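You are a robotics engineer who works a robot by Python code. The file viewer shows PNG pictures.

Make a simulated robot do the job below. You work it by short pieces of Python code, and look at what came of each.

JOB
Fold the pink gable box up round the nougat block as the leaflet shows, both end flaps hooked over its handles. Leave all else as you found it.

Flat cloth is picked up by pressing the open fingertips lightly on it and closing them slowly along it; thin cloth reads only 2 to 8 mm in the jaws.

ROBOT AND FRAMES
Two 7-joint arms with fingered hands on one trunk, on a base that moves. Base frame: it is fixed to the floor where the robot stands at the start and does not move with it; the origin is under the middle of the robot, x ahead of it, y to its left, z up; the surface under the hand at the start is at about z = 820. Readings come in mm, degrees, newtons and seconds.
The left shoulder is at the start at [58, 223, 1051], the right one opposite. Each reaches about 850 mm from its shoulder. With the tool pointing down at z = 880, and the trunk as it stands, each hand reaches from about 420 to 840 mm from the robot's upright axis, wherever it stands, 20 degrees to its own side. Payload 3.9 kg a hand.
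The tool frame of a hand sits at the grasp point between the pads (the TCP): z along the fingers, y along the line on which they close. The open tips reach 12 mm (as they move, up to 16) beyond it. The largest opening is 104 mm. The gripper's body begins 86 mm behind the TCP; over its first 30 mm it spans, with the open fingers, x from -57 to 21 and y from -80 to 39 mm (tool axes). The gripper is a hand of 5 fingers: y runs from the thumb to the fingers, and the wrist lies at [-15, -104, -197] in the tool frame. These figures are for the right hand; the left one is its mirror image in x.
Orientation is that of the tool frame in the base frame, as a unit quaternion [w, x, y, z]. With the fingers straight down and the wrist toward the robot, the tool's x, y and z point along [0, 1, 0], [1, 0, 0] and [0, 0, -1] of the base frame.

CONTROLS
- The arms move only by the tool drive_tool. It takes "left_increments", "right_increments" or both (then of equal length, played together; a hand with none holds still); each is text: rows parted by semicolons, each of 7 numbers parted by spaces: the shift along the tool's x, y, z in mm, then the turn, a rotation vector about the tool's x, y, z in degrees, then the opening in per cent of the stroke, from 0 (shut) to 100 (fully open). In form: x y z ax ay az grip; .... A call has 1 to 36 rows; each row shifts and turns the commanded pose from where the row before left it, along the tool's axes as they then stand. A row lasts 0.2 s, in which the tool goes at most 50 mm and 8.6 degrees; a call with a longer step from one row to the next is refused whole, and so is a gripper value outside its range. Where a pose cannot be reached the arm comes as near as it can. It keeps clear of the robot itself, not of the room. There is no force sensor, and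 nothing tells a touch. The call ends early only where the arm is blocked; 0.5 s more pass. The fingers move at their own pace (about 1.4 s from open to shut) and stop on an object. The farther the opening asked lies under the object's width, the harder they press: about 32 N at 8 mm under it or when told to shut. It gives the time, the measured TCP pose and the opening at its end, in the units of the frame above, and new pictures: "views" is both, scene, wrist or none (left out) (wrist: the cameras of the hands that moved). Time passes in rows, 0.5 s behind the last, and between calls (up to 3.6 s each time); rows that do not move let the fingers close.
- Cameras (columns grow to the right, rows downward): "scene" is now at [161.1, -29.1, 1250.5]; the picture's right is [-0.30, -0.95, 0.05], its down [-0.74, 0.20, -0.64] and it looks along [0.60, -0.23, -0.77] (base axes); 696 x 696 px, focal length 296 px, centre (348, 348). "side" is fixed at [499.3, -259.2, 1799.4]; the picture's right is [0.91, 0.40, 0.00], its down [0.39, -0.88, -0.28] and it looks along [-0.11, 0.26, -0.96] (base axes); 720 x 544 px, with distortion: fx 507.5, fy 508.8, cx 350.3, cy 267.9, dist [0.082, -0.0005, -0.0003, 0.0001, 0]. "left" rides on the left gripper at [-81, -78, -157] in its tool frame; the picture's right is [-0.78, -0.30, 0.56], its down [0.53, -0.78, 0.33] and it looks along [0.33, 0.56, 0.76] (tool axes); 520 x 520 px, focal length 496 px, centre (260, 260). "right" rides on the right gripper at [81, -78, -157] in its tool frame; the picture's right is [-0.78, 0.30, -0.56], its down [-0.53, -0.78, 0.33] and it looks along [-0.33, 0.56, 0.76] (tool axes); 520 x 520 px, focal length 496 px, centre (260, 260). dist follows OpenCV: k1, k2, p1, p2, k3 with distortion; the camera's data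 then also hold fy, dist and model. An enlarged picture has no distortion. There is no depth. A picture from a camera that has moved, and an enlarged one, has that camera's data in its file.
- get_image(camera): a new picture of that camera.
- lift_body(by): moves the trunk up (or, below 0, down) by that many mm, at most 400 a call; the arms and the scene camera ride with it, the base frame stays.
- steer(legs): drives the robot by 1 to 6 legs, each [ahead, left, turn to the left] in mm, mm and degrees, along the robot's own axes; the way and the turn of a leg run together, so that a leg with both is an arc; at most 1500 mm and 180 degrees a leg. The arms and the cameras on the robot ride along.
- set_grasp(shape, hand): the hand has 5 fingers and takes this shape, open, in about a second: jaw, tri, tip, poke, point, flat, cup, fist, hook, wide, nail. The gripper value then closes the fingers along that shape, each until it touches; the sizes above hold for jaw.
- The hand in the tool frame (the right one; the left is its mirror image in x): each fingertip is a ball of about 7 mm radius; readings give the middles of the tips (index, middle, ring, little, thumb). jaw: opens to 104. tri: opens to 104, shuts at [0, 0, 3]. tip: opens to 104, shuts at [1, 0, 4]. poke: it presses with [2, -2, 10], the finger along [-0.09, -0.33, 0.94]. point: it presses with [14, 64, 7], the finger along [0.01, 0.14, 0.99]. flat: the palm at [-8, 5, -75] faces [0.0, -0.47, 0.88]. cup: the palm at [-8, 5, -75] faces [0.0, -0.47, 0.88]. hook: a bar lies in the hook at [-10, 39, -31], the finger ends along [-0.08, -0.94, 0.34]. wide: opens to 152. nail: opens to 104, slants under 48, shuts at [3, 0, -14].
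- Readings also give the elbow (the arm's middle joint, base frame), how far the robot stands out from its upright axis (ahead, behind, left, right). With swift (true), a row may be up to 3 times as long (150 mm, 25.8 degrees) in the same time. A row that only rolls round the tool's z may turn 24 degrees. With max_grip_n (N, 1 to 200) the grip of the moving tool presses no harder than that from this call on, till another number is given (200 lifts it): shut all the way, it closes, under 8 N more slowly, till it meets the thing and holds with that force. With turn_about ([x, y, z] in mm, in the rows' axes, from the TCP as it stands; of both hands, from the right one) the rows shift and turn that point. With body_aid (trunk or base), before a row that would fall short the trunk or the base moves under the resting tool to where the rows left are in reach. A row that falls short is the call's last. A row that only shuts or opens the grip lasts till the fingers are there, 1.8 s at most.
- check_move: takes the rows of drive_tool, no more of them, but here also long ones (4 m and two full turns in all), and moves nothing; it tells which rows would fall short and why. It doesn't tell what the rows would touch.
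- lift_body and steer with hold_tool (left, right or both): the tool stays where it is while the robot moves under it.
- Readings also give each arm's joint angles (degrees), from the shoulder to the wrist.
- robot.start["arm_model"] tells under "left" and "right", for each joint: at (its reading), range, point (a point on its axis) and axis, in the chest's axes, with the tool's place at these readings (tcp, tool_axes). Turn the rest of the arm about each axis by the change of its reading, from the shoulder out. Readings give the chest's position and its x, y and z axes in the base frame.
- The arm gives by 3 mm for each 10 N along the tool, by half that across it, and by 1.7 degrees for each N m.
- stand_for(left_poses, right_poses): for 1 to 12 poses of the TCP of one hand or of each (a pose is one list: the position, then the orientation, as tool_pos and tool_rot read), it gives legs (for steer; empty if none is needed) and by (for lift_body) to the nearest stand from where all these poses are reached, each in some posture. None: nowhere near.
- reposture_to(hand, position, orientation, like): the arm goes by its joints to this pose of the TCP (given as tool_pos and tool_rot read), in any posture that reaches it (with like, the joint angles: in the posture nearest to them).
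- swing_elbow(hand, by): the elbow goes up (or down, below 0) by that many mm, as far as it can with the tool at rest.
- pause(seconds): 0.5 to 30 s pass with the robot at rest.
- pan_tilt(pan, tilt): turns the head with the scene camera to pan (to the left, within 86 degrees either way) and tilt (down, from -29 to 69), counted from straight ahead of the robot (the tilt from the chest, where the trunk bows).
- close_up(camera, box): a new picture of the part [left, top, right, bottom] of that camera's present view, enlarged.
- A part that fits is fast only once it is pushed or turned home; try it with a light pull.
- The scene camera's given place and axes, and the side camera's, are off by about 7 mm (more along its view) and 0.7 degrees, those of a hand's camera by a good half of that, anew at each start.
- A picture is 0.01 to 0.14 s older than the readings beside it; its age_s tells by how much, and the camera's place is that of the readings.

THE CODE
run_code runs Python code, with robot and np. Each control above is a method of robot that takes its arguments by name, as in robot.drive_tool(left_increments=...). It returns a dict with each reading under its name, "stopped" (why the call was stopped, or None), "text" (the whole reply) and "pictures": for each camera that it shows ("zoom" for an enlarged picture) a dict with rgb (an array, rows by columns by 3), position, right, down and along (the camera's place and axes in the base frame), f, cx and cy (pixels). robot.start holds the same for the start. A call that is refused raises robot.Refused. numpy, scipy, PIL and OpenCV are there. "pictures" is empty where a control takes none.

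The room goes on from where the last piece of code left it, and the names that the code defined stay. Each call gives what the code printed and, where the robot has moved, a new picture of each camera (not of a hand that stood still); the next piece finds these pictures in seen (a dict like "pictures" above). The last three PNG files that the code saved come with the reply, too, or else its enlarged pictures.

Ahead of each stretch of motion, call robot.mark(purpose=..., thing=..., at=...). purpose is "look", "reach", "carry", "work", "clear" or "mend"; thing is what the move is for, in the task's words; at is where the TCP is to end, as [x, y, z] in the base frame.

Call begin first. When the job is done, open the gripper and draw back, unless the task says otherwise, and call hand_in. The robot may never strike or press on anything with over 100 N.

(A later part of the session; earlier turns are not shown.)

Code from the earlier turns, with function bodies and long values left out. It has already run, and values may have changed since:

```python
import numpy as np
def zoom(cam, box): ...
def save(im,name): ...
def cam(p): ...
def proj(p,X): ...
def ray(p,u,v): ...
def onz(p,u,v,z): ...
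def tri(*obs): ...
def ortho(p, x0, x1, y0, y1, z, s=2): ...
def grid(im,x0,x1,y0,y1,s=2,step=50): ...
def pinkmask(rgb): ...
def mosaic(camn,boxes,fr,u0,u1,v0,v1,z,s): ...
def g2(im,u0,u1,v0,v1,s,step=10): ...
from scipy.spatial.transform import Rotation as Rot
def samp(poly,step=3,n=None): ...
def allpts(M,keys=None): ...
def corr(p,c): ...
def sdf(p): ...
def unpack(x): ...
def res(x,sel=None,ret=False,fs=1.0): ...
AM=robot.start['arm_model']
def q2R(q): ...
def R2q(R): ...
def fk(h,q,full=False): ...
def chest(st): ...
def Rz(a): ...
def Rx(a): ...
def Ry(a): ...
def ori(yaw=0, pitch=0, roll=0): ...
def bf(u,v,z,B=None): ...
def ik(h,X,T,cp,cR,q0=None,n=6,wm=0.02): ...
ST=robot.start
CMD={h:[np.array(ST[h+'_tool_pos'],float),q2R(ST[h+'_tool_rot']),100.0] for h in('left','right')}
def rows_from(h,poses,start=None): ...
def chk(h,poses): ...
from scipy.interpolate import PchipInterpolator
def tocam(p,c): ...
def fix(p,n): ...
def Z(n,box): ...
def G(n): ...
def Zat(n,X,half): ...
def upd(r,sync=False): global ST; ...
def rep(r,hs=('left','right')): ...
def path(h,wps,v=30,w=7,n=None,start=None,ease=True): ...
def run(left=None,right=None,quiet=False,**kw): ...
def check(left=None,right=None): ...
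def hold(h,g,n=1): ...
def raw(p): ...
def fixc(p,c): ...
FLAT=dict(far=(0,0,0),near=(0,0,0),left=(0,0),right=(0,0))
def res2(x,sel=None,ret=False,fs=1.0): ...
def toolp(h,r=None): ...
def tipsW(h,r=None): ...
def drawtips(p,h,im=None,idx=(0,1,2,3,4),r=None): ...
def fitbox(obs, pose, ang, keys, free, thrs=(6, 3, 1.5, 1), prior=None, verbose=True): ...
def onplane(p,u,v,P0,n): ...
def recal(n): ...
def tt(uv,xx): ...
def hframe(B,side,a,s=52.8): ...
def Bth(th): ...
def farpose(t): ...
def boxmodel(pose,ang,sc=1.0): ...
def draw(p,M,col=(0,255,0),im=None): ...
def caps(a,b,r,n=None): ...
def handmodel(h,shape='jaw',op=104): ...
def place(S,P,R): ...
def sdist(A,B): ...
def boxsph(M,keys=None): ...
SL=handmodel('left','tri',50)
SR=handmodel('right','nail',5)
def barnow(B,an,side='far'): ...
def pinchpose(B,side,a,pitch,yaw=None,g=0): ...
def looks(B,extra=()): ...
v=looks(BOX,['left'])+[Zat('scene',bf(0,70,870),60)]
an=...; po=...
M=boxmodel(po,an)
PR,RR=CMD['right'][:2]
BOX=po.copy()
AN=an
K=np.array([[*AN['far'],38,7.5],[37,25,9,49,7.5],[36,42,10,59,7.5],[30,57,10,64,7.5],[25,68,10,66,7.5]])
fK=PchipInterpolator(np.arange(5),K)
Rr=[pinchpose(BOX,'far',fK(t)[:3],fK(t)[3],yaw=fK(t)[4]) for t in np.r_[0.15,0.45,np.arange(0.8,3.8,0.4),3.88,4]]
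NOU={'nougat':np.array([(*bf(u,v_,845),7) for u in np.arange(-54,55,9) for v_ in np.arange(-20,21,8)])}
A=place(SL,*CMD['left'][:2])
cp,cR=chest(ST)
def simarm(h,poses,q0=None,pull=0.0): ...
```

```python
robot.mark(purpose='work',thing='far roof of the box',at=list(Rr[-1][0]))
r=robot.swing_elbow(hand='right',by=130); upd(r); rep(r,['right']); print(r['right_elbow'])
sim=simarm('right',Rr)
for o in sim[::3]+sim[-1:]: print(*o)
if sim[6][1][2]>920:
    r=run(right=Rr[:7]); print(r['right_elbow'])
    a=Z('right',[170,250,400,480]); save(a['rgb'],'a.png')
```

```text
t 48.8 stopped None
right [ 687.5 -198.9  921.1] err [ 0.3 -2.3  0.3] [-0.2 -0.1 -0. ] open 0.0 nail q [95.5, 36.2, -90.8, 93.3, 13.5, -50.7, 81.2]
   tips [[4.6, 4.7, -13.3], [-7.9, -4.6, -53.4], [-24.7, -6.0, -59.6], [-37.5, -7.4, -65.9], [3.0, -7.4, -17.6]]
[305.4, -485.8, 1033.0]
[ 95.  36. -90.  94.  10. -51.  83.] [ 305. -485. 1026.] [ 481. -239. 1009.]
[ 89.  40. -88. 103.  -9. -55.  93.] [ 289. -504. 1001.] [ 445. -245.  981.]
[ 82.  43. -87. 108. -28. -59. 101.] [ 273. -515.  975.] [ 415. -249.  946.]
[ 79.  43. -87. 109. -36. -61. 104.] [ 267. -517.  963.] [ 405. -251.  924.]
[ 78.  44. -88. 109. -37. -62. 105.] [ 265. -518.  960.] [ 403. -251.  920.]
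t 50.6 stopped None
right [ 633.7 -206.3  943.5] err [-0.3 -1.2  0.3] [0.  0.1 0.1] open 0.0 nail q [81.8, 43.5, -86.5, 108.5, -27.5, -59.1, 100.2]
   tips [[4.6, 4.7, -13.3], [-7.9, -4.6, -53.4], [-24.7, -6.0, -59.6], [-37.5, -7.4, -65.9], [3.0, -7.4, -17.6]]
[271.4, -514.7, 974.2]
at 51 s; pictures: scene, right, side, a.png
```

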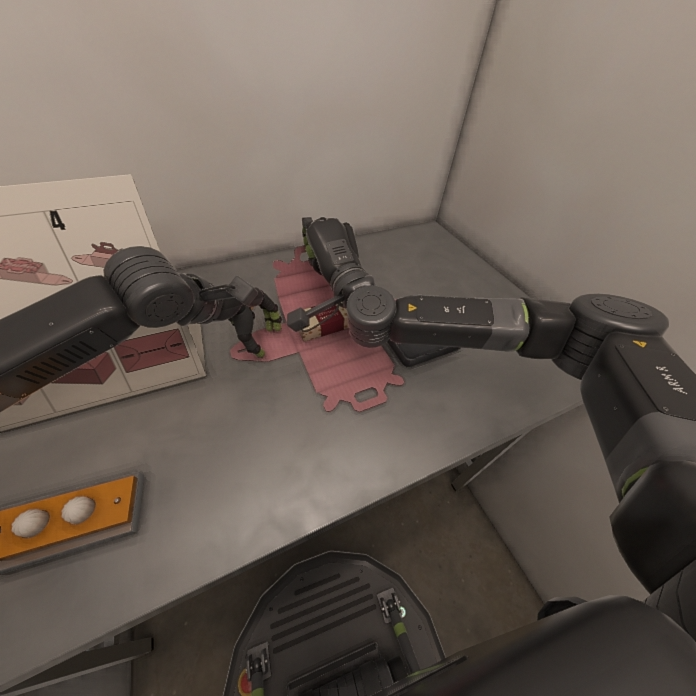

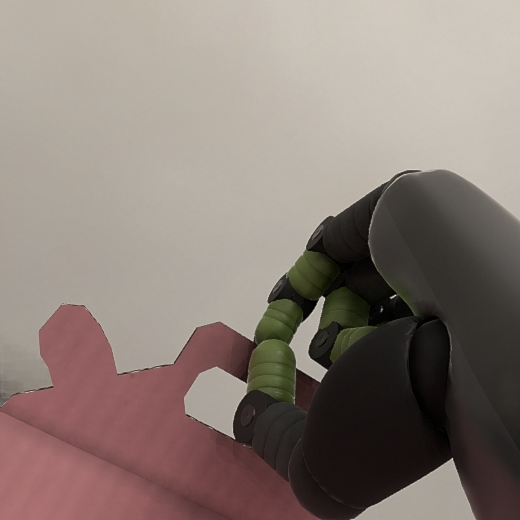

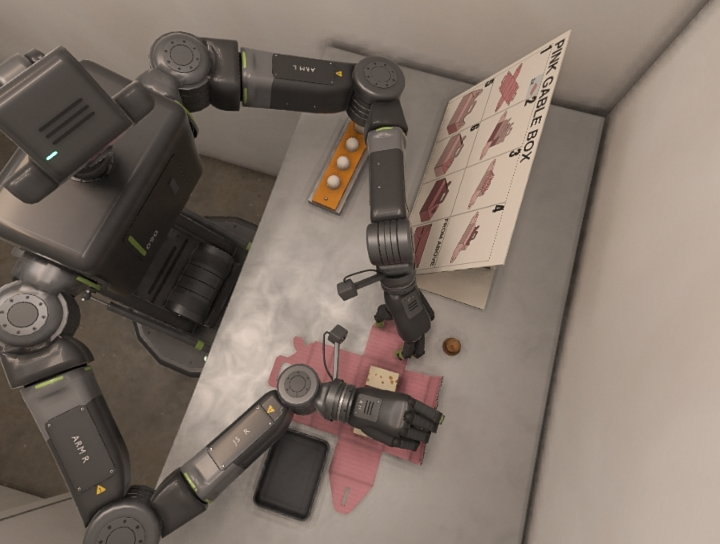

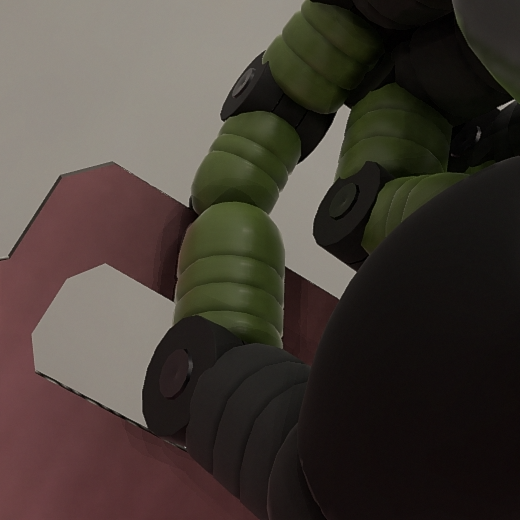

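```python
v=looks(BOX,['left'])+[Zat('scene',bf(0,70,890),50)]
g=BOX.copy(); g[0]-=8; g[3]-=3.5
po,an=fitbox(v,g,dict(FLAT,far=(36,40,10),near=(1,0,0)),None,['x','y','th',('near',0),('far',0),('far',1),('far',2)],thrs=(12,8,5,3,1.5))
print(po,{k:np.round(x,1) for k,x in an.items()}); M=boxmodel(po,an)
save(draw(v[4],M),'a.png'); save(draw(v[5],M),'b.png'); save(draw(v[0],M),'c.png')
PR,RR=CMD['right'][:2]; print('bar in cmd tool',(RR.T@(barnow(po,an)-PR)).round(1))
```

```text
fit {'x': np.float64(1.12), 'y': np.float64(1.1), 'th': np.float64(0.66), "('near', 0)": np.float64(0.22), "('far', 0)": np.float64(-6.99), "('far', 1)": np.float64(8.56), "('far', 2)": np.float64(5.65)} [(377, 568, 0.63), (191, 221, 0.32), (148, 198, 0.33), (145, 201, 0.36), (262, 504, 0.5), (99, 163, 0.74), (81, 192, 0.43)]
[ 530.21473571 -219.49394034  821.25637284    6.18312083] {'far': array([29. , 48.6, 15.7]), 'near': array([1.2, 0. , 0. ]), 'left': array([0., 0.]), 'right': array([0., 0.])}
bar in cmd tool [-2.9 -6.9 -6.8]
at 51 s; pictures: a.png, b.png, c.png
```

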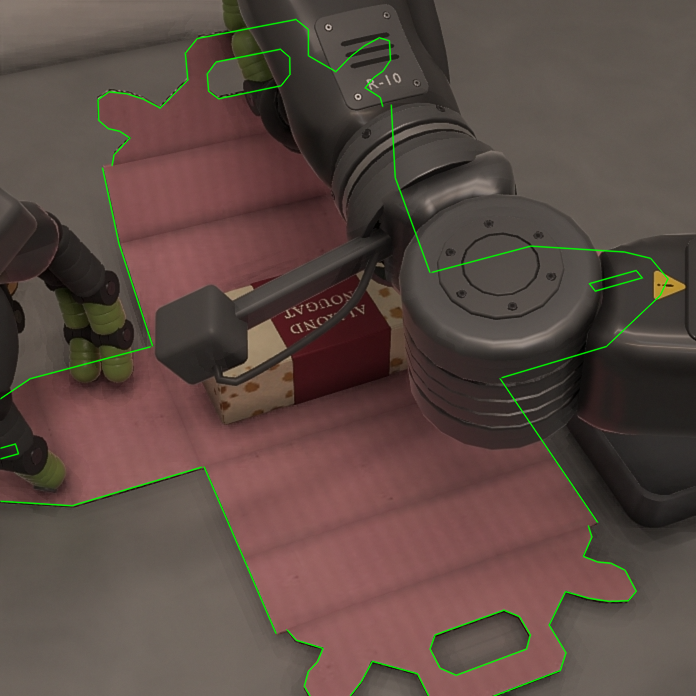

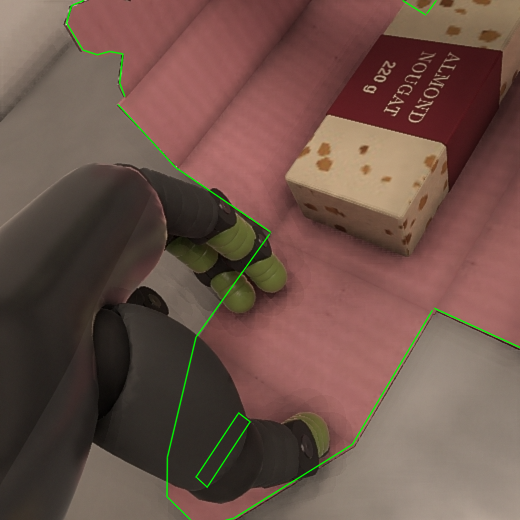

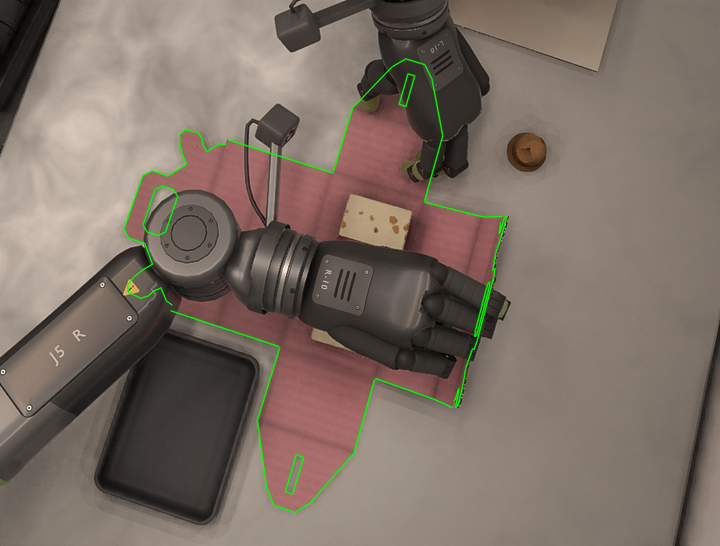

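```python
BOX=po.copy(); AN=an
PR,RR=CMD['right'][:2]
Rr=[(PR+[0,0,2],RR,14),(PR+[-2,0,6],RR,25)]
Rr+=path('right',[(PR+[-30,-15,25],ori(7,45),25),(bf(-30,-40,965),ori(6.5,15),23)],start=[Rr[-1][0],RR,25],v=30,w=8)
A=place(SL,*CMD['left'][:2]); print(min(sdist(A,place(SR,*q[:2])) for q in Rr)); print(simarm('right',Rr)[-1])
if check(right=Rr):
    robot.mark(purpose='clear',thing='far handle of the box',at=list(Rr[-1][0]))
    r=run(right=Rr); print(r['right_elbow'])
    v=looks(BOX,['left'])+[Zat('scene',bf(0,90,870),50)]
    po,an=fitbox(v,BOX,dict(FLAT,far=(16,31,2)),None,['x','y','th',('far',0),('far',1),('far',2)],thrs=(12,8,5,3,1.5))
    print(po,{k:np.round(x,1) for k,x in an.items()}); M=boxmodel(po,an); save(draw(v[4],M),'a.png')
    t=robot.check_move(right_increments=rows_from('right',[(bf(0,-190,860),ori(6.2),23),(bf(0,-190,810),ori(6.2),23)]))['text']; print(t.split('\n')[0])
```

```text
(6.6, 'cam', 'cam')
(array([108.,  55., -84., 125.,  54., -76.,  68.]), array([ 232., -564., 1084.]), array([ 344., -286., 1128.]))
9 rows: ['every row is in reach']
t 53.8 stopped None
right [ 495.  -255.1  965.6] err [ 1.3 -1.5  0.6] [0.  0.1 0. ] open 24.3 nail q [107.0, 54.9, -82.7, 125.2, 54.2, -76.2, 67.4]
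   tips [[2.4, 19.1, -13.2], [-8.4, -3.6, -46.7], [-24.4, -6.9, -56.4], [-36.6, -8.1, -61.9], [2.2, -21.0, -15.1]]
[234.7, -560.3, 1082.2]
fit {'x': np.float64(0.09), 'y': np.float64(-0.22), 'th': np.float64(-0.08), "('far', 0)": np.float64(-1.18), "('far', 1)": np.float64(-11.92), "('far', 2)": np.float64(1.14)} [(401, 568, 0.68), (123, 166, 0.31), (117, 196, 0.42), (199, 200, 0.31), (422, 513, 0.62), (81, 191, 0.99), (181, 200, 0.48)]
[ 530.30501837 -219.71578589  821.25637284    6.10640344] {'far': array([14.8, 19.1,  3.1]), 'near': array([0., 0., 0.]), 'left': array([0., 0.]), 'right': array([0., 0.])}
right hand would fall short: row 1, 2 (row 1: joint 4 at its end (1 is at the shoulder); short by 35.0 mm and 3.0 degrees; the last pose is in reach with the trunk moved by 50.0 mm; with body_aid the robot looks for a place from which the rows are in reach)
at 54 s; pictures: scene, right, side, a.png
```

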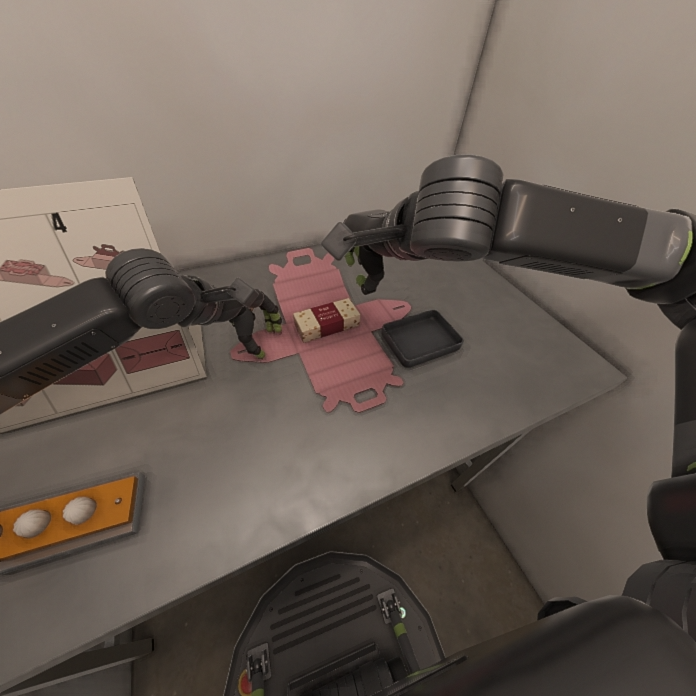

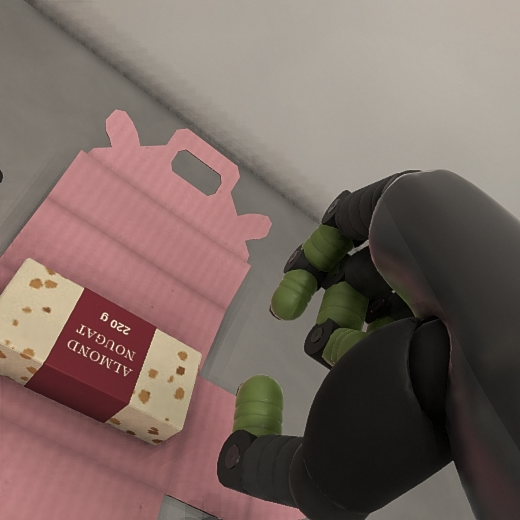

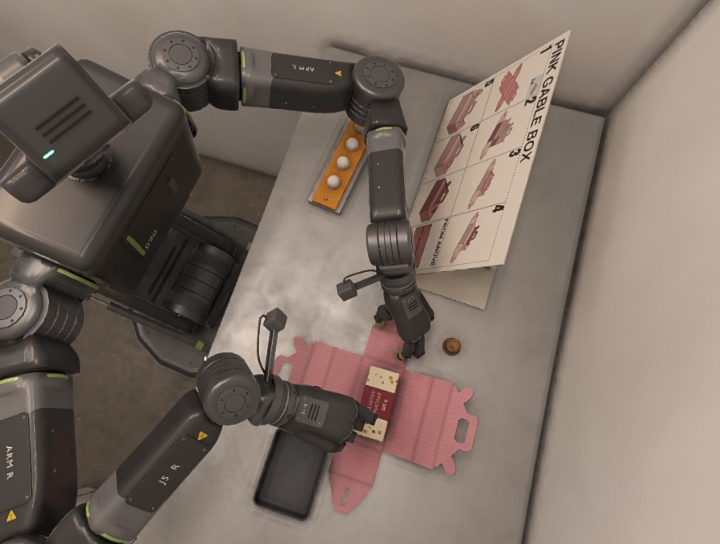

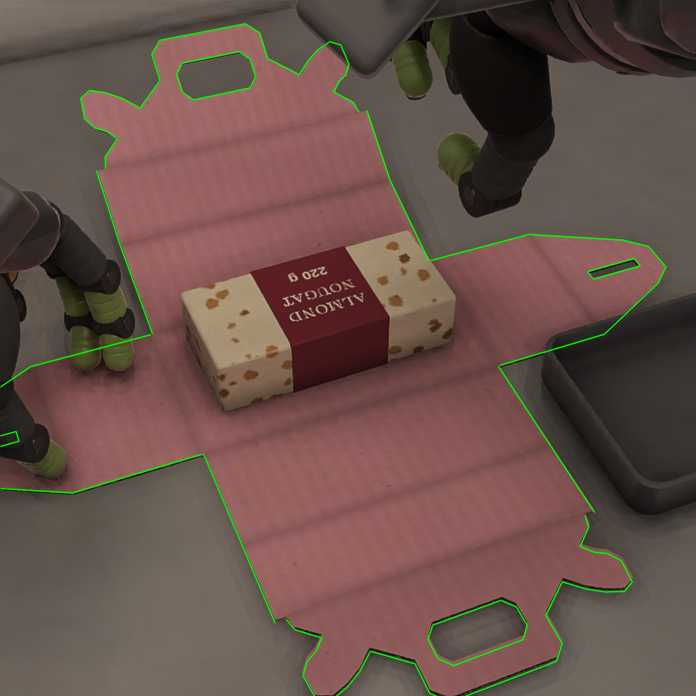

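```python
BOX=po.copy(); AN=an
robot.mark(purpose='reach',thing='near handle of the box',at=list(bf(0,-188,812)))
r=robot.lift_body(by=65,hold_tool='left'); upd(r); print(r['text'])
print(CMD['left'][0])
```

```text
t: 55.5
left_tool_pos: [518.4, -98.0, 837.4]
left_tool_rot: [0.069, 0.854, 0.503, -0.11]
left_opening: 49.2
left_shape: tri
left_fingertips: [[-8.8, 32.4, 3.9], [9.0, 32.1, 3.7], [25.1, -6.1, -54.9], [36.7, -7.8, -61.7], [0.3, -32.8, 3.6]]
left_joint angles: [76.5, 26.2, -81.5, 88.5, 62.7, -51.1, 40.9]
left_elbow: [293.6, 265.4, 1033.4]
right_tool_pos: [494.1, -255.2, 1030.1]
right_tool_rot: [0.086, 0.66, 0.74, 0.097]
right_opening: 24.3
right_shape: nail
right_fingertips: [[2.4, 19.1, -13.2], [-8.4, -3.6, -46.7], [-24.4, -6.9, -56.4], [-36.6, -8.1, -61.9], [2.2, -21.0, -15.1]]
right_joint angles: [76.1, 46.8, -52.3, 120.9, 45.8, -88.0, 53.1]
right_elbow: [235.7, -535.2, 1058.6]
trunk travel left (down, up): [-241.0, 151.0]
robot x, y, heading: [-28.4, -85.7, 0.3]
stands out: [616.0, 398.0, 419.0, 527.0]
chest position: [-34.0, -84.7, 1123.8]
chest axes: [[0.9964, 0.004, -0.0842], [-0.004, 1.0, 0.0003], [0.0842, 0.0, 0.9964]]
head pan, tilt: [-18.0, 40.8]
[517.41047879 -98.00482021 833.        ]
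at 56 s; pictures: scene, right, side
```

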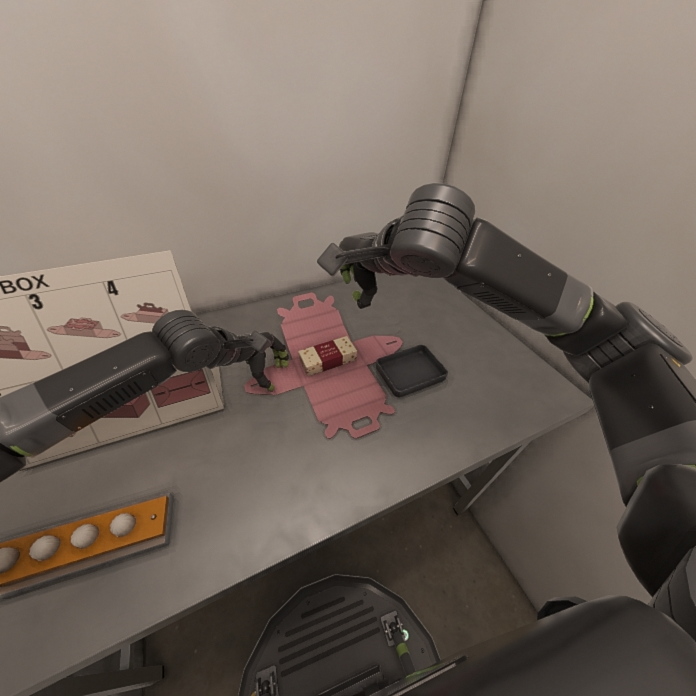

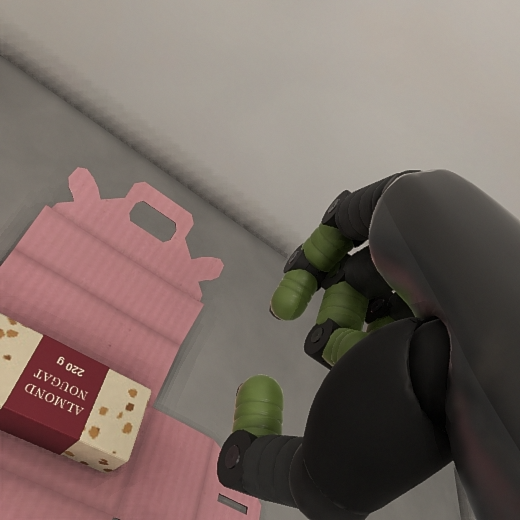

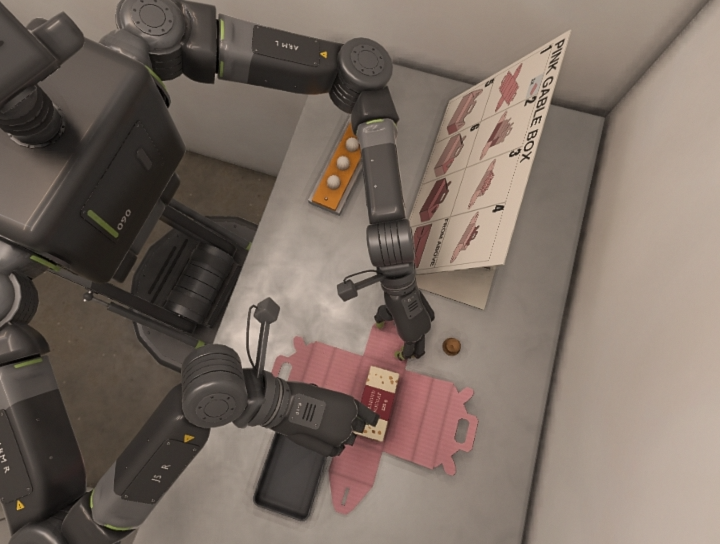

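```python
upd(ST,True)
O=ori(BOX[3])
Rr=path('right',[(bf(-8,-150,930),ori(BOX[3],3),18.5),(bf(-2,-188.5,846),O,18.5,24)],v=36)
L=path('left',[(CMD['left'][0]-[0,0,4],CMD['left'][1],48)],n=2)
A=place(SL,*CMD['left'][:2]); print(min(sdist(A,place(SR,*q[:2])) for q in Rr)); print(simarm('right',Rr)[-1])
if check(right=Rr+[(bf(-2,-188.5,811),O,18.5)]):
    robot.mark(purpose='reach',thing='near handle of the box',at=list(bf(-2,-188.5,812)))
    r=run(left=L,right=Rr); print(r['right_elbow'])
    v=looks(BOX)+[Zat('scene',bf(0,-170,821),35)]
    po,an=fitbox(v,BOX,dict(AN,near=(1,0,0)),None,['x','y','th',('near',0),('far',0),('far',1)],thrs=(5,3,1.5))
    print(po,{k:np.round(x,1) for k,x in an.items()}); M=boxmodel(po,an)
    a=Z('right',[100,250,370,520]); save(drawtips(a,'right',draw(a,M),idx=(0,4)),'a.png'); save(drawtips(v[-1],'right',draw(v[-1],M),idx=(0,4)),'b.png')
```

```text
(104.3, 'cam', 'palm')
(array([ 54.,  53., -65., 141.,  32., -90.,  70.]), array([ 170., -558.,  989.]), array([ 241., -268., 1043.]))
11 rows: ['every row is in reach']
t 58.0 stopped None
left [518.7 -98.  836.9] err [0.3 0.  3.5] [-0.2 -0.5  0.1] open 49.2 tri q [76.3, 26.2, -81.4, 88.5, 62.1, -50.7, 41.0]
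   tips [[-8.8, 32.4, 3.9], [8.7, 31.8, 3.7], [25.1, -6.1, -54.9], [36.7, -7.8, -61.7], [0.3, -32.8, 3.6]]
right [ 339.8 -243.2  845.3] err [-3.3 -1.4 -0.7] [-0.1 -0.1  0.1] open 17.9 nail q [51.8, 52.9, -63.5, 141.2, 31.6, -90.8, 69.4]
   tips [[3.1, 16.7, -13.1], [-8.4, -3.6, -46.7], [-24.8, -7.3, -54.6], [-36.6, -8.1, -61.9], [1.9, -17.8, -14.1]]
[166.7, -557.1, 984.2]
fit {'x': np.float64(0.02), 'y': np.float64(-0.03), 'th': np.float64(-0.06), "('near', 0)": np.float64(0.03), "('far', 0)": np.float64(-0.52), "('far', 1)": np.float64(0.5)} [(439, 568, 0.64), (166, 166, 0.33), (146, 197, 0.36), (199, 200, 0.31), (401, 554, 0.63), (27, 116, 0.32)]
[ 530.32261015 -219.74891963  821.25637284    6.04418976] {'far': array([14.3, 19.6,  3.1]), 'near': array([1., 0., 0.]), 'left': array([0., 0.]), 'right': array([0., 0.])}
at 58 s; pictures: scene, right, side, a.png, b.png
```

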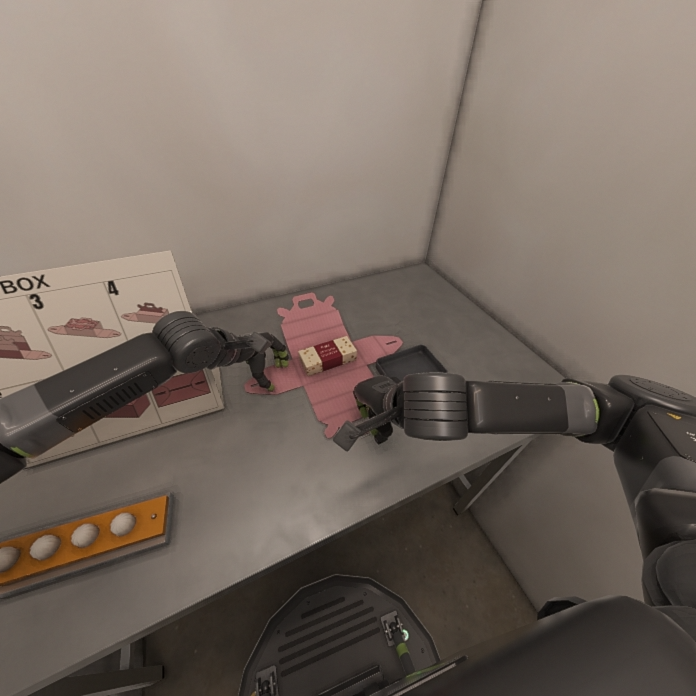

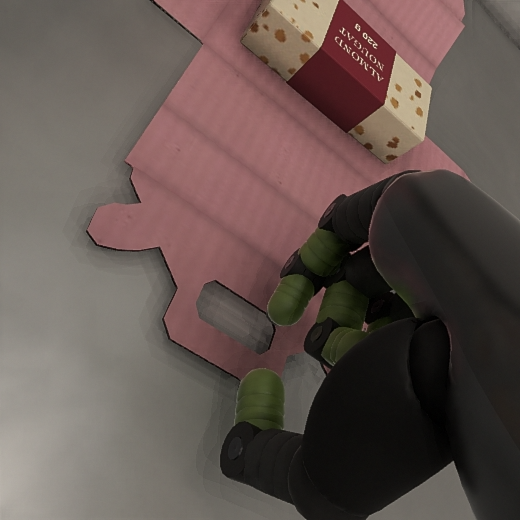

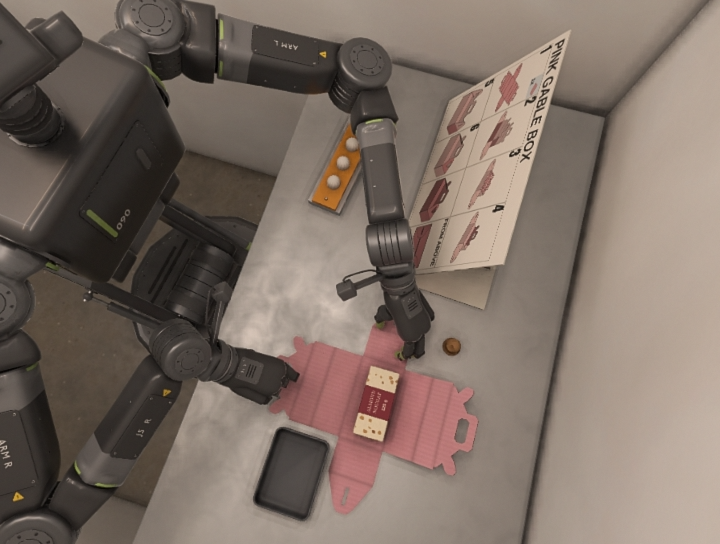

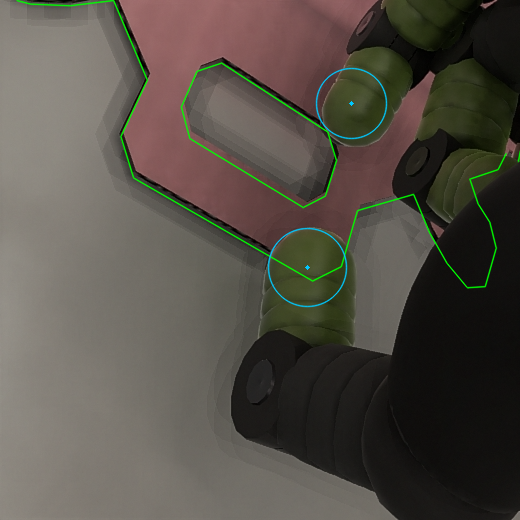

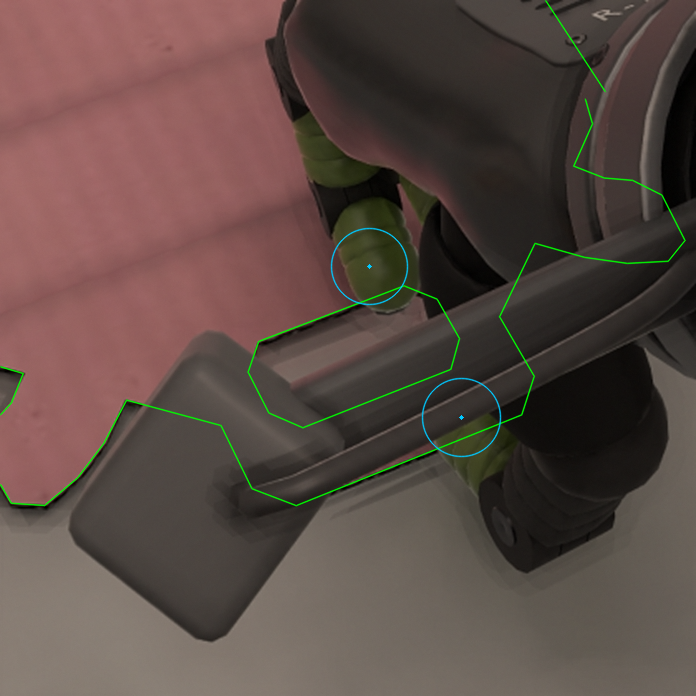

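```python
BOX=po.copy(); AN=an
CMD['right'][0]=np.array(ST['right_tool_pos'],float)
P=bf(-2,-187.7,810.5)
Rr=path('right',[(bf(-2,-187.7,826),O,18.5,10),(bf(-2,-187.7,817),O,18.5,7),(P,O,18.5,5)])
Rr+=[(P,O,18.5),(P,O,0),(P,O,0),(P,O,0)]
robot.mark(purpose='reach',thing='near handle of the box',at=list(P))
r=run(right=Rr,max_grip_n=11)
a=Z('right',[200,280,350,430]); save(a['rgb'],'a.png')
b=Zat('scene',bf(0,-190,825),18); save(b['rgb'],'b.png')
```

```text
t 60.5 stopped None
right [ 347.  -242.1  813.5] err [ 3.1 -0.6  3. ] [ 0.  -0.3  0.1] open 9.3 nail q [48.8, 52.6, -67.1, 137.7, 25.6, -85.9, 69.8]
   tips [[2.4, 10.0, -14.3], [-8.8, -4.1, -49.4], [-24.7, -6.5, -57.9], [-36.6, -8.5, -63.0], [2.7, -13.1, -15.6]]
at 61 s; pictures: scene, right, side, a.png, b.png
```

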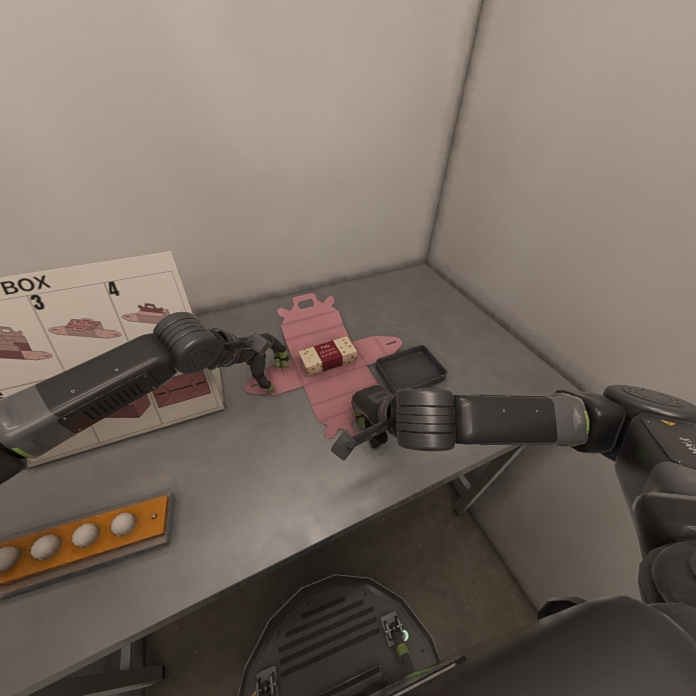

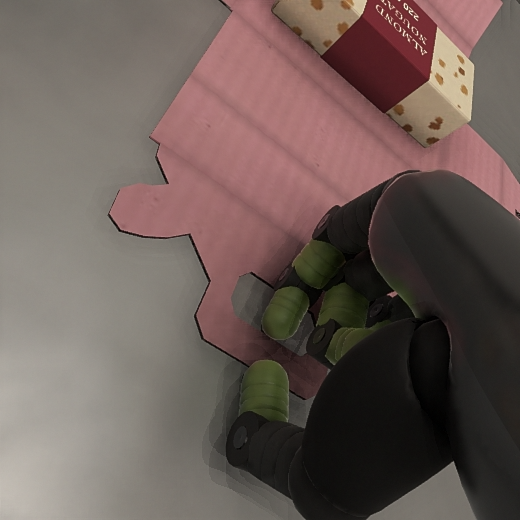

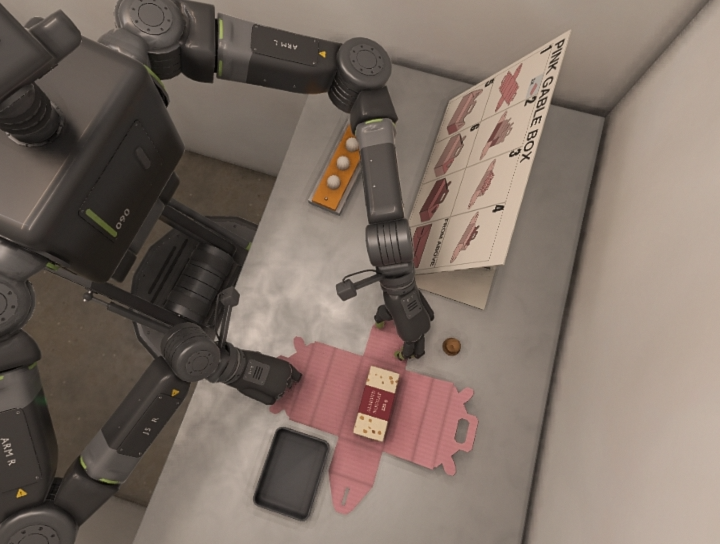

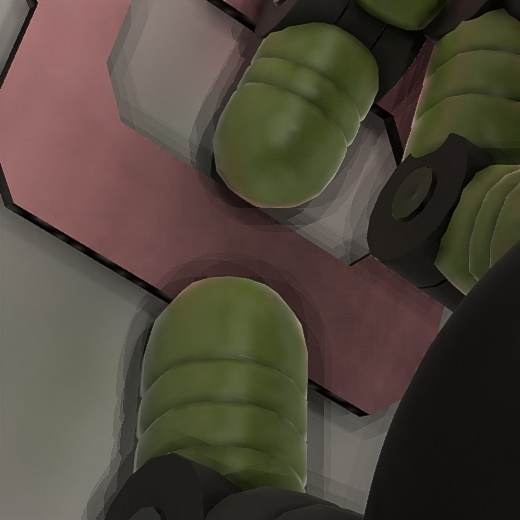

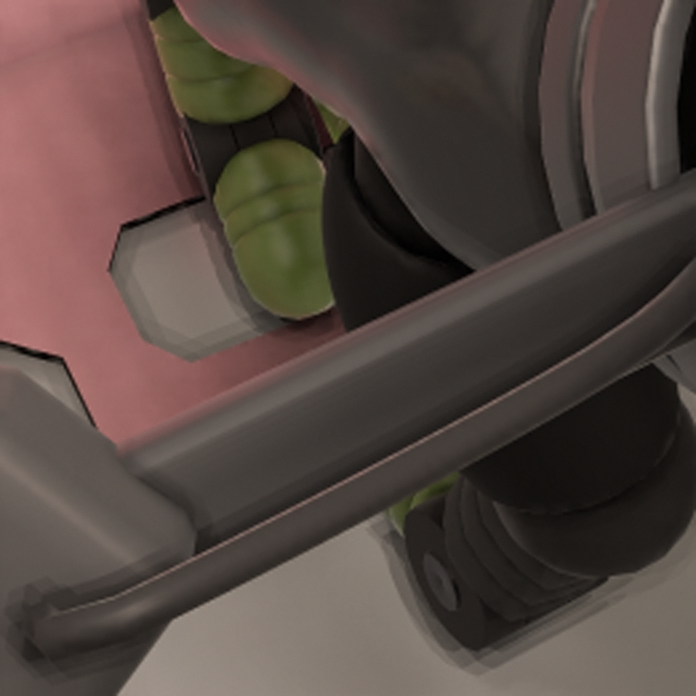

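```python
P0=CMD['right'][0]+[0,0,3.5]
off=O.T@(hframe(BOX,'near',(0,0,0))[0]+[0,0,0.8]-P0); print(off.round(1))
K=np.array([[0,0,0,0],[5,3,1,-5],[12,7,3,-15],[22,11,5,-28],[31,12,5,-37]])
fK=PchipInterpolator(np.arange(5),K)
Rr=[(P0,O,0)]+[pinchpose(BOX,'near',fK(t)[:3],fK(t)[3]) for t in [0.2,0.5,0.85,1.25,1.65,2.05,2.45,2.85,3.25,3.6,3.87,4]]
A=place(SL,*CMD['left'][:2]); print(min(sdist(A,place(SR,*q[:2])) for q in Rr)); print(simarm('right',Rr)[-1],Rr[-1][0])
if check(right=Rr):
    robot.mark(purpose='work',thing='near wall of the box',at=list(Rr[-1][0]))
    r=run(right=Rr); print(r['right_elbow'])
    v=looks(BOX,['left'])
    po,an=fitbox(v,BOX,dict(AN,near=(31,12,5)),None,['x','y','th',('near',0),('near',1),('near',2)],thrs=(8,5,3,1.5))
    print(po,{k:np.round(x,1) for k,x in an.items()}); M=boxmodel(po,an)
    save(draw(v[4],M),'a.png')
```

```text
[ 2.  -2.3 -8.1]
(44.4, 'cam', 'cam')
(array([  71.,   37.,  -58.,  106.,   76., -111.,   55.]), array([ 258., -489., 1025.]), array([ 411., -250., 1129.])) [ 374.65453245 -238.24538049  908.83149033]
13 rows: ['every row is in reach']
t 63.7 stopped None
right [ 377.2 -236.7  910.7] err [2.5 1.5 1.9] [-0.1 -0.   0.2] open 0.3 nail q [79.4, 39.5, -68.6, 105.6, 81.5, -104.2, 56.8]
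   tips [[3.7, 3.4, -14.2], [-8.6, -3.8, -50.9], [-25.6, -7.5, -58.8], [-35.7, -7.8, -65.3], [2.3, -7.5, -15.0]]
[263.3, -500.5, 1062.0]
fit {'x': np.float64(0.75), 'y': np.float64(-0.09), 'th': np.float64(0.04), "('near', 0)": np.float64(-31.24), "('near', 1)": np.float64(41.21), "('near', 2)": np.float64(4.71)} [(368, 568, 0.63), (166, 176, 0.39), (80, 196, 0.54), (198, 200, 0.32), (252, 555, 0.7), (115, 192, 0.76)]
[ 531.07744058 -219.84360117  821.25637284    6.08624391] {'far': array([14.3, 19.6,  3.1]), 'near': array([-0.2, 53.2,  9.7]), 'left': array([0., 0.]), 'right': array([0., 0.])}
at 64 s; pictures: scene, right, side, a.png
```

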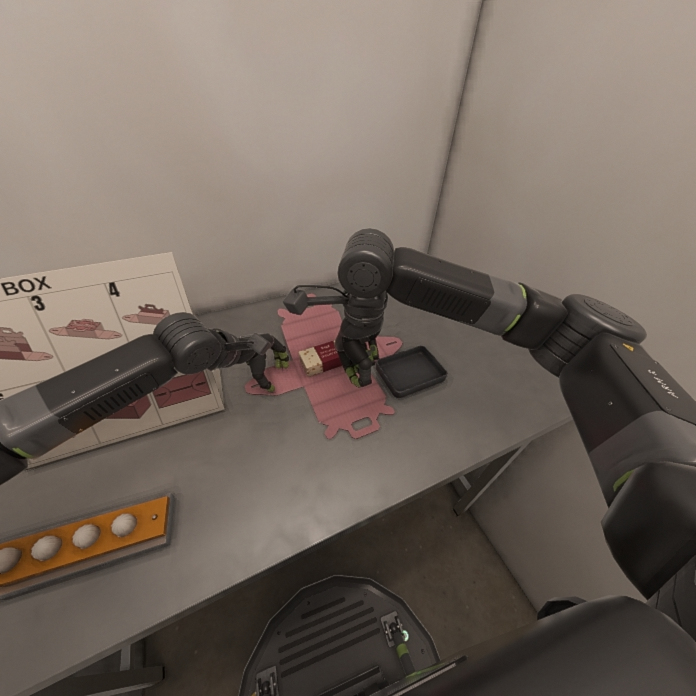

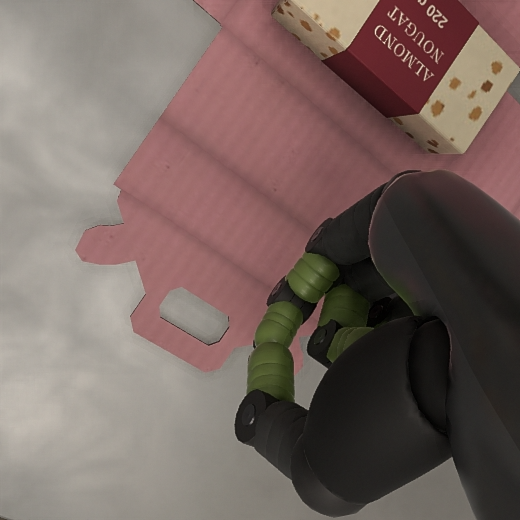

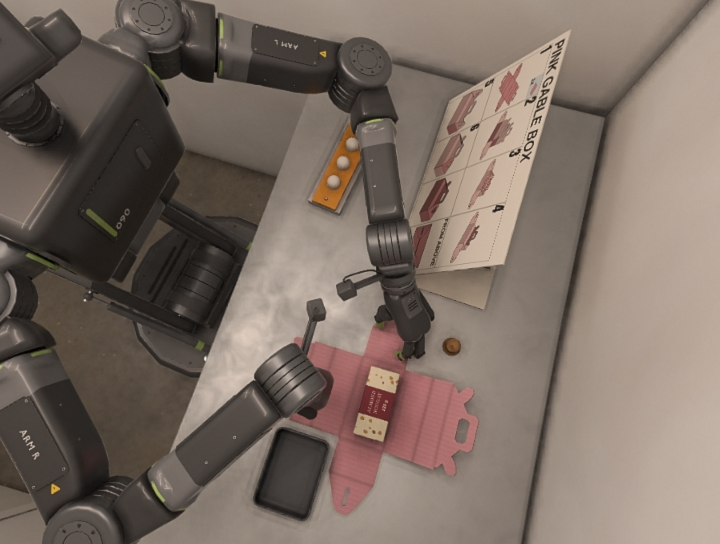

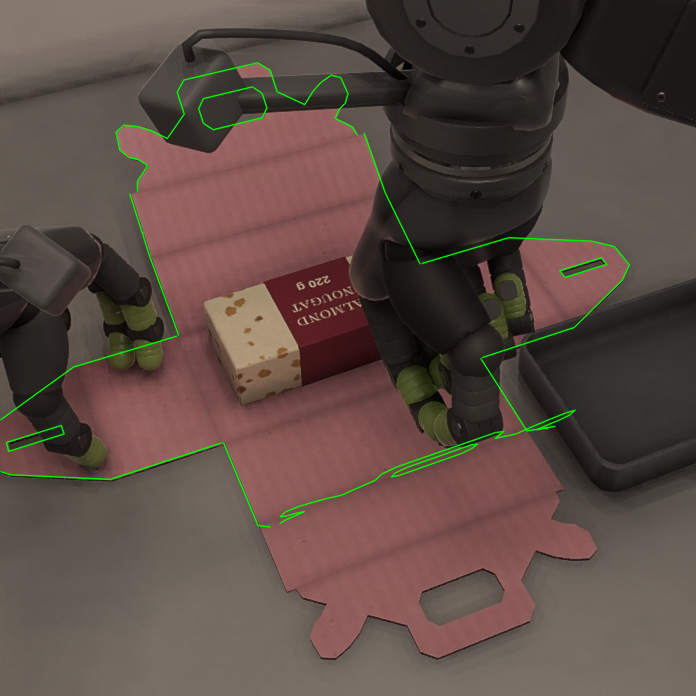

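```python
v=looks(BOX,['left'])+[Zat('scene',bf(0,-160,821),45),Zat('right',bf(20,-170,821),110)]
po,an=fitbox(v,BOX,dict(AN,near=(1,0,0)),None,['x','y','th',('near',0),('near',1),('near',2)],thrs=(5,3,1.5),prior=[10,10,10,3,1,1])
print(po,{k:np.round(x,1) for k,x in an.items()}); M=boxmodel(po,an); print(M['near_h'][13].round(1))
save(draw(v[-2],M),'a.png'); save(draw(v[-1],M),'b.png'); save(v[-2]['rgb'],'c.png')
```

```text
fit {'x': np.float64(0.79), 'y': np.float64(-0.18), 'th': np.float64(0.07), "('near', 0)": np.float64(-1.91), "('near', 1)": np.float64(1.6), "('near', 2)": np.float64(0.82)} [(389, 568, 0.63), (163, 165, 0.27), (91, 195, 0.28), (198, 200, 0.33), (368, 555, 0.57), (112, 192, 0.76), (147, 147, 0.24), (93, 100, 0.65)]
[ 531.11526873 -219.92789883  821.25637284    6.11228784] {'far': array([14.3, 19.6,  3.1]), 'near': array([-0.9,  1.6,  0.8]), 'left': array([0., 0.]), 'right': array([0., 0.])}
[ 332.8 -217.4  822.5]
at 64 s; pictures: a.png, b.png, c.png
```

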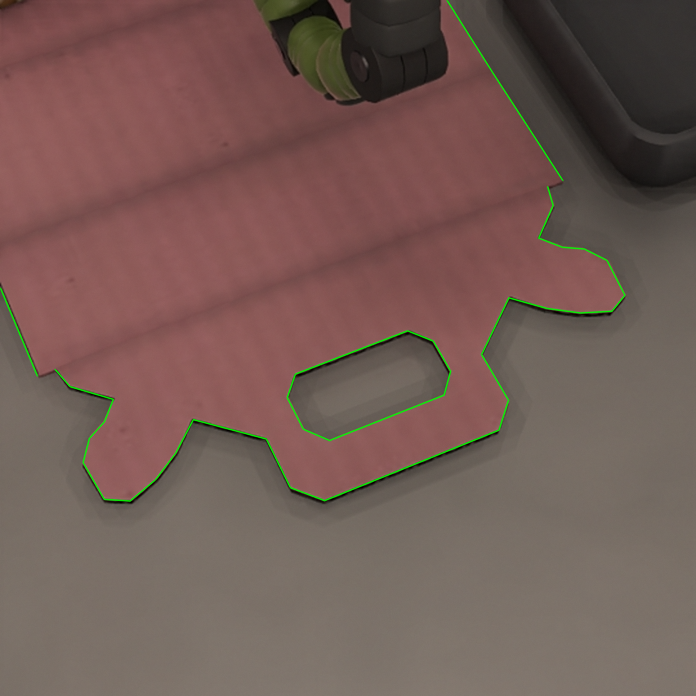

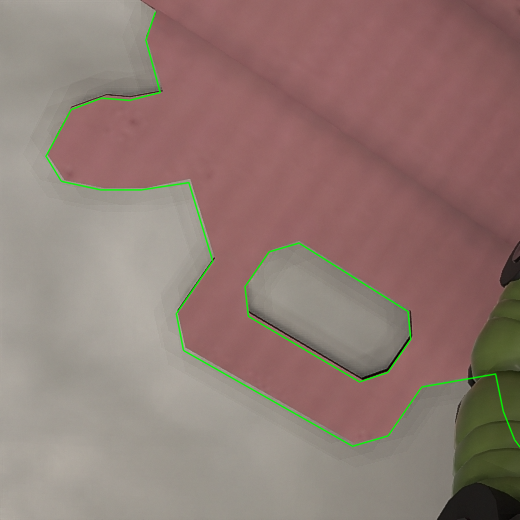

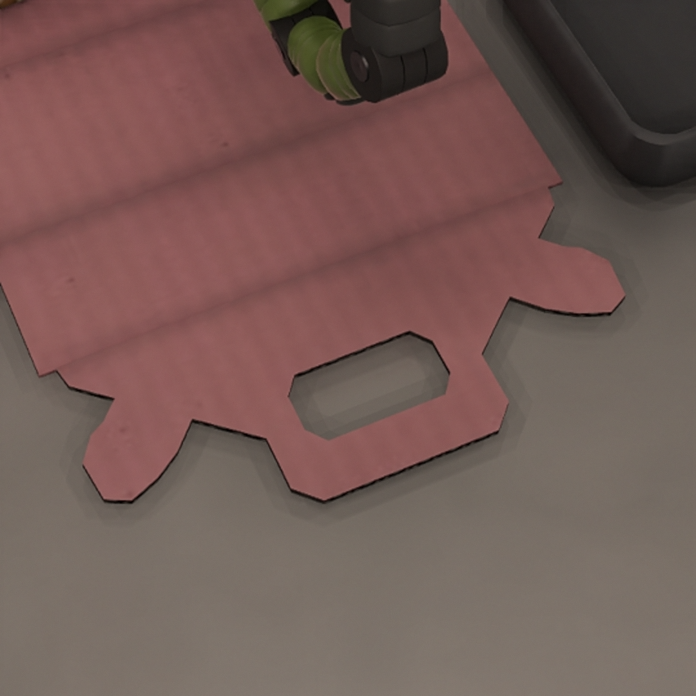

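```python
BOX=po.copy(); AN=dict(an,near=[0.4,0,0]); O=ori(BOX[3])
CMD['right'][0]=CMD['right'][0]+[2.8,0,0.7]
Rr=path('right',[(bf(-2,-187,850),ori(BOX[3],-6),18.5),(bf(-2,-189,825),O,18.5,12)],v=22,w=7.5)
robot.mark(purpose='mend',thing='near handle of the box',at=list(bf(-2,-189,810)))
r=run(right=Rr)
a=Z('right',[70,150,370,450])
p2,_=fitbox([a],BOX,AN,['near_h','near_hole','near_r1'],['x','y'],thrs=(5,3,1.5))
P,R=toolp('right'); print('bar in tool (hand cam)',(R.T@(bf(0,-190,822,p2)-P)).round(1),'(fixed cams)',(R.T@(bf(0,-190,822)-P)).round(1))
save(drawtips(a,'right',draw(a,boxmodel(p2,AN)),idx=(0,4)),'a.png')
```

```text
t 65.8 stopped None
right [ 344.9 -239.4  825.5] err [1.5 2.6 0.5] [ 0.3 -0.4  0.4] open 19.3 nail q [61.1, 54.7, -78.3, 139.0, 29.1, -84.1, 76.3]
   tips [[2.6, 16.6, -13.8], [-8.1, -3.8, -46.4], [-25.6, -6.7, -55.5], [-36.6, -7.1, -62.1], [1.2, -17.3, -14.4]]
fit {'x': np.float64(0.67), 'y': np.float64(0.6)} [(51, 101, 0.35)]
bar in tool (hand cam) [ 0.1 -2.1  3.5] (fixed cams) [-0.5 -2.8  3.5]
at 66 s; pictures: scene, right, side, a.png
```

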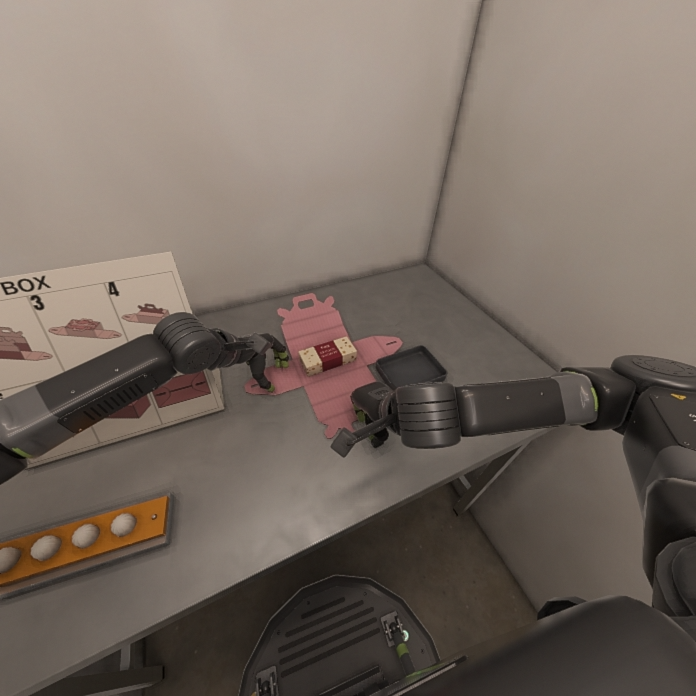

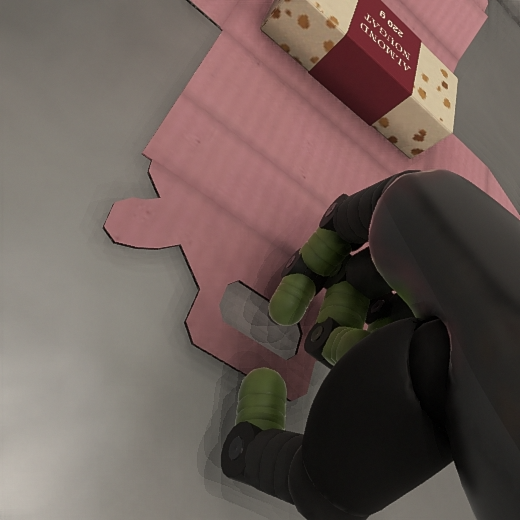

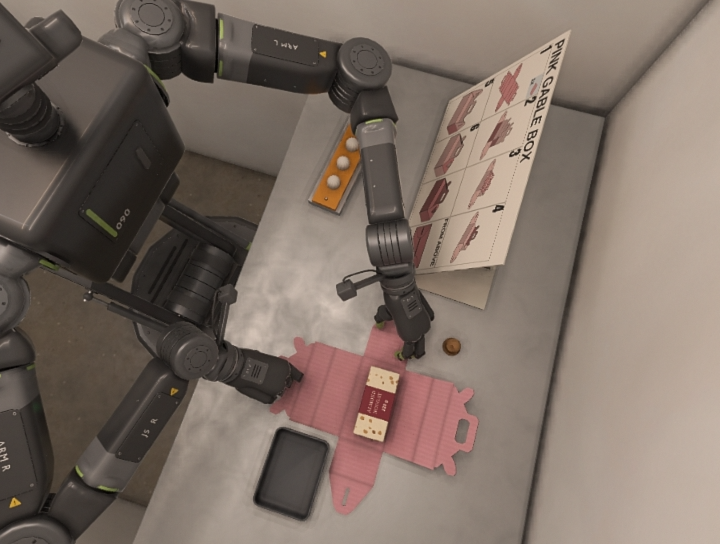

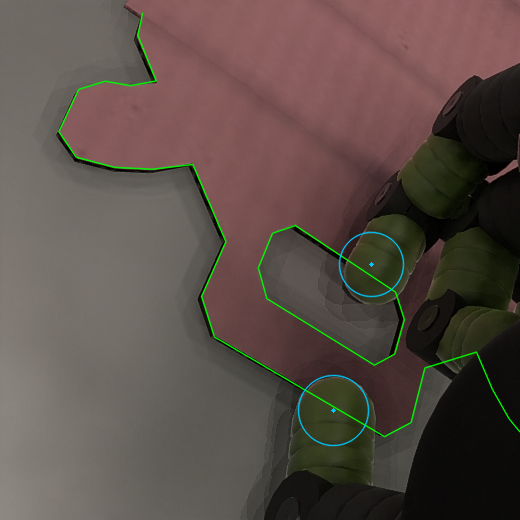

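```python
P=bf(-2,-190.8,809.5)
Rr=path('right',[(bf(-2,-190.8,817),O,18.5,5),(P,O,18.5,5)],ease=False)
Rr+=[(P,O,18.5),(P,O,0),(P,O,0),(P,O,0)]
robot.mark(purpose='mend',thing='near handle of the box',at=list(P))
r=run(right=Rr,max_grip_n=16)
a=Z('right',[200,280,350,430]); save(a['rgb'],'a.png')
```

```text
t 68.0 stopped None
right [ 343.  -240.9  812.9] err [1.4 1.3 3.4] [ 0.3 -0.5  0.4] open 12.9 nail q [59.0, 55.0, -79.3, 138.3, 26.3, -82.4, 76.6]
   tips [[2.6, 13.5, -13.3], [-8.1, -3.8, -46.4], [-25.6, -6.7, -55.5], [-36.6, -7.1, -62.1], [2.1, -10.3, -14.8]]
at 68 s; pictures: scene, right, side, a.png
```

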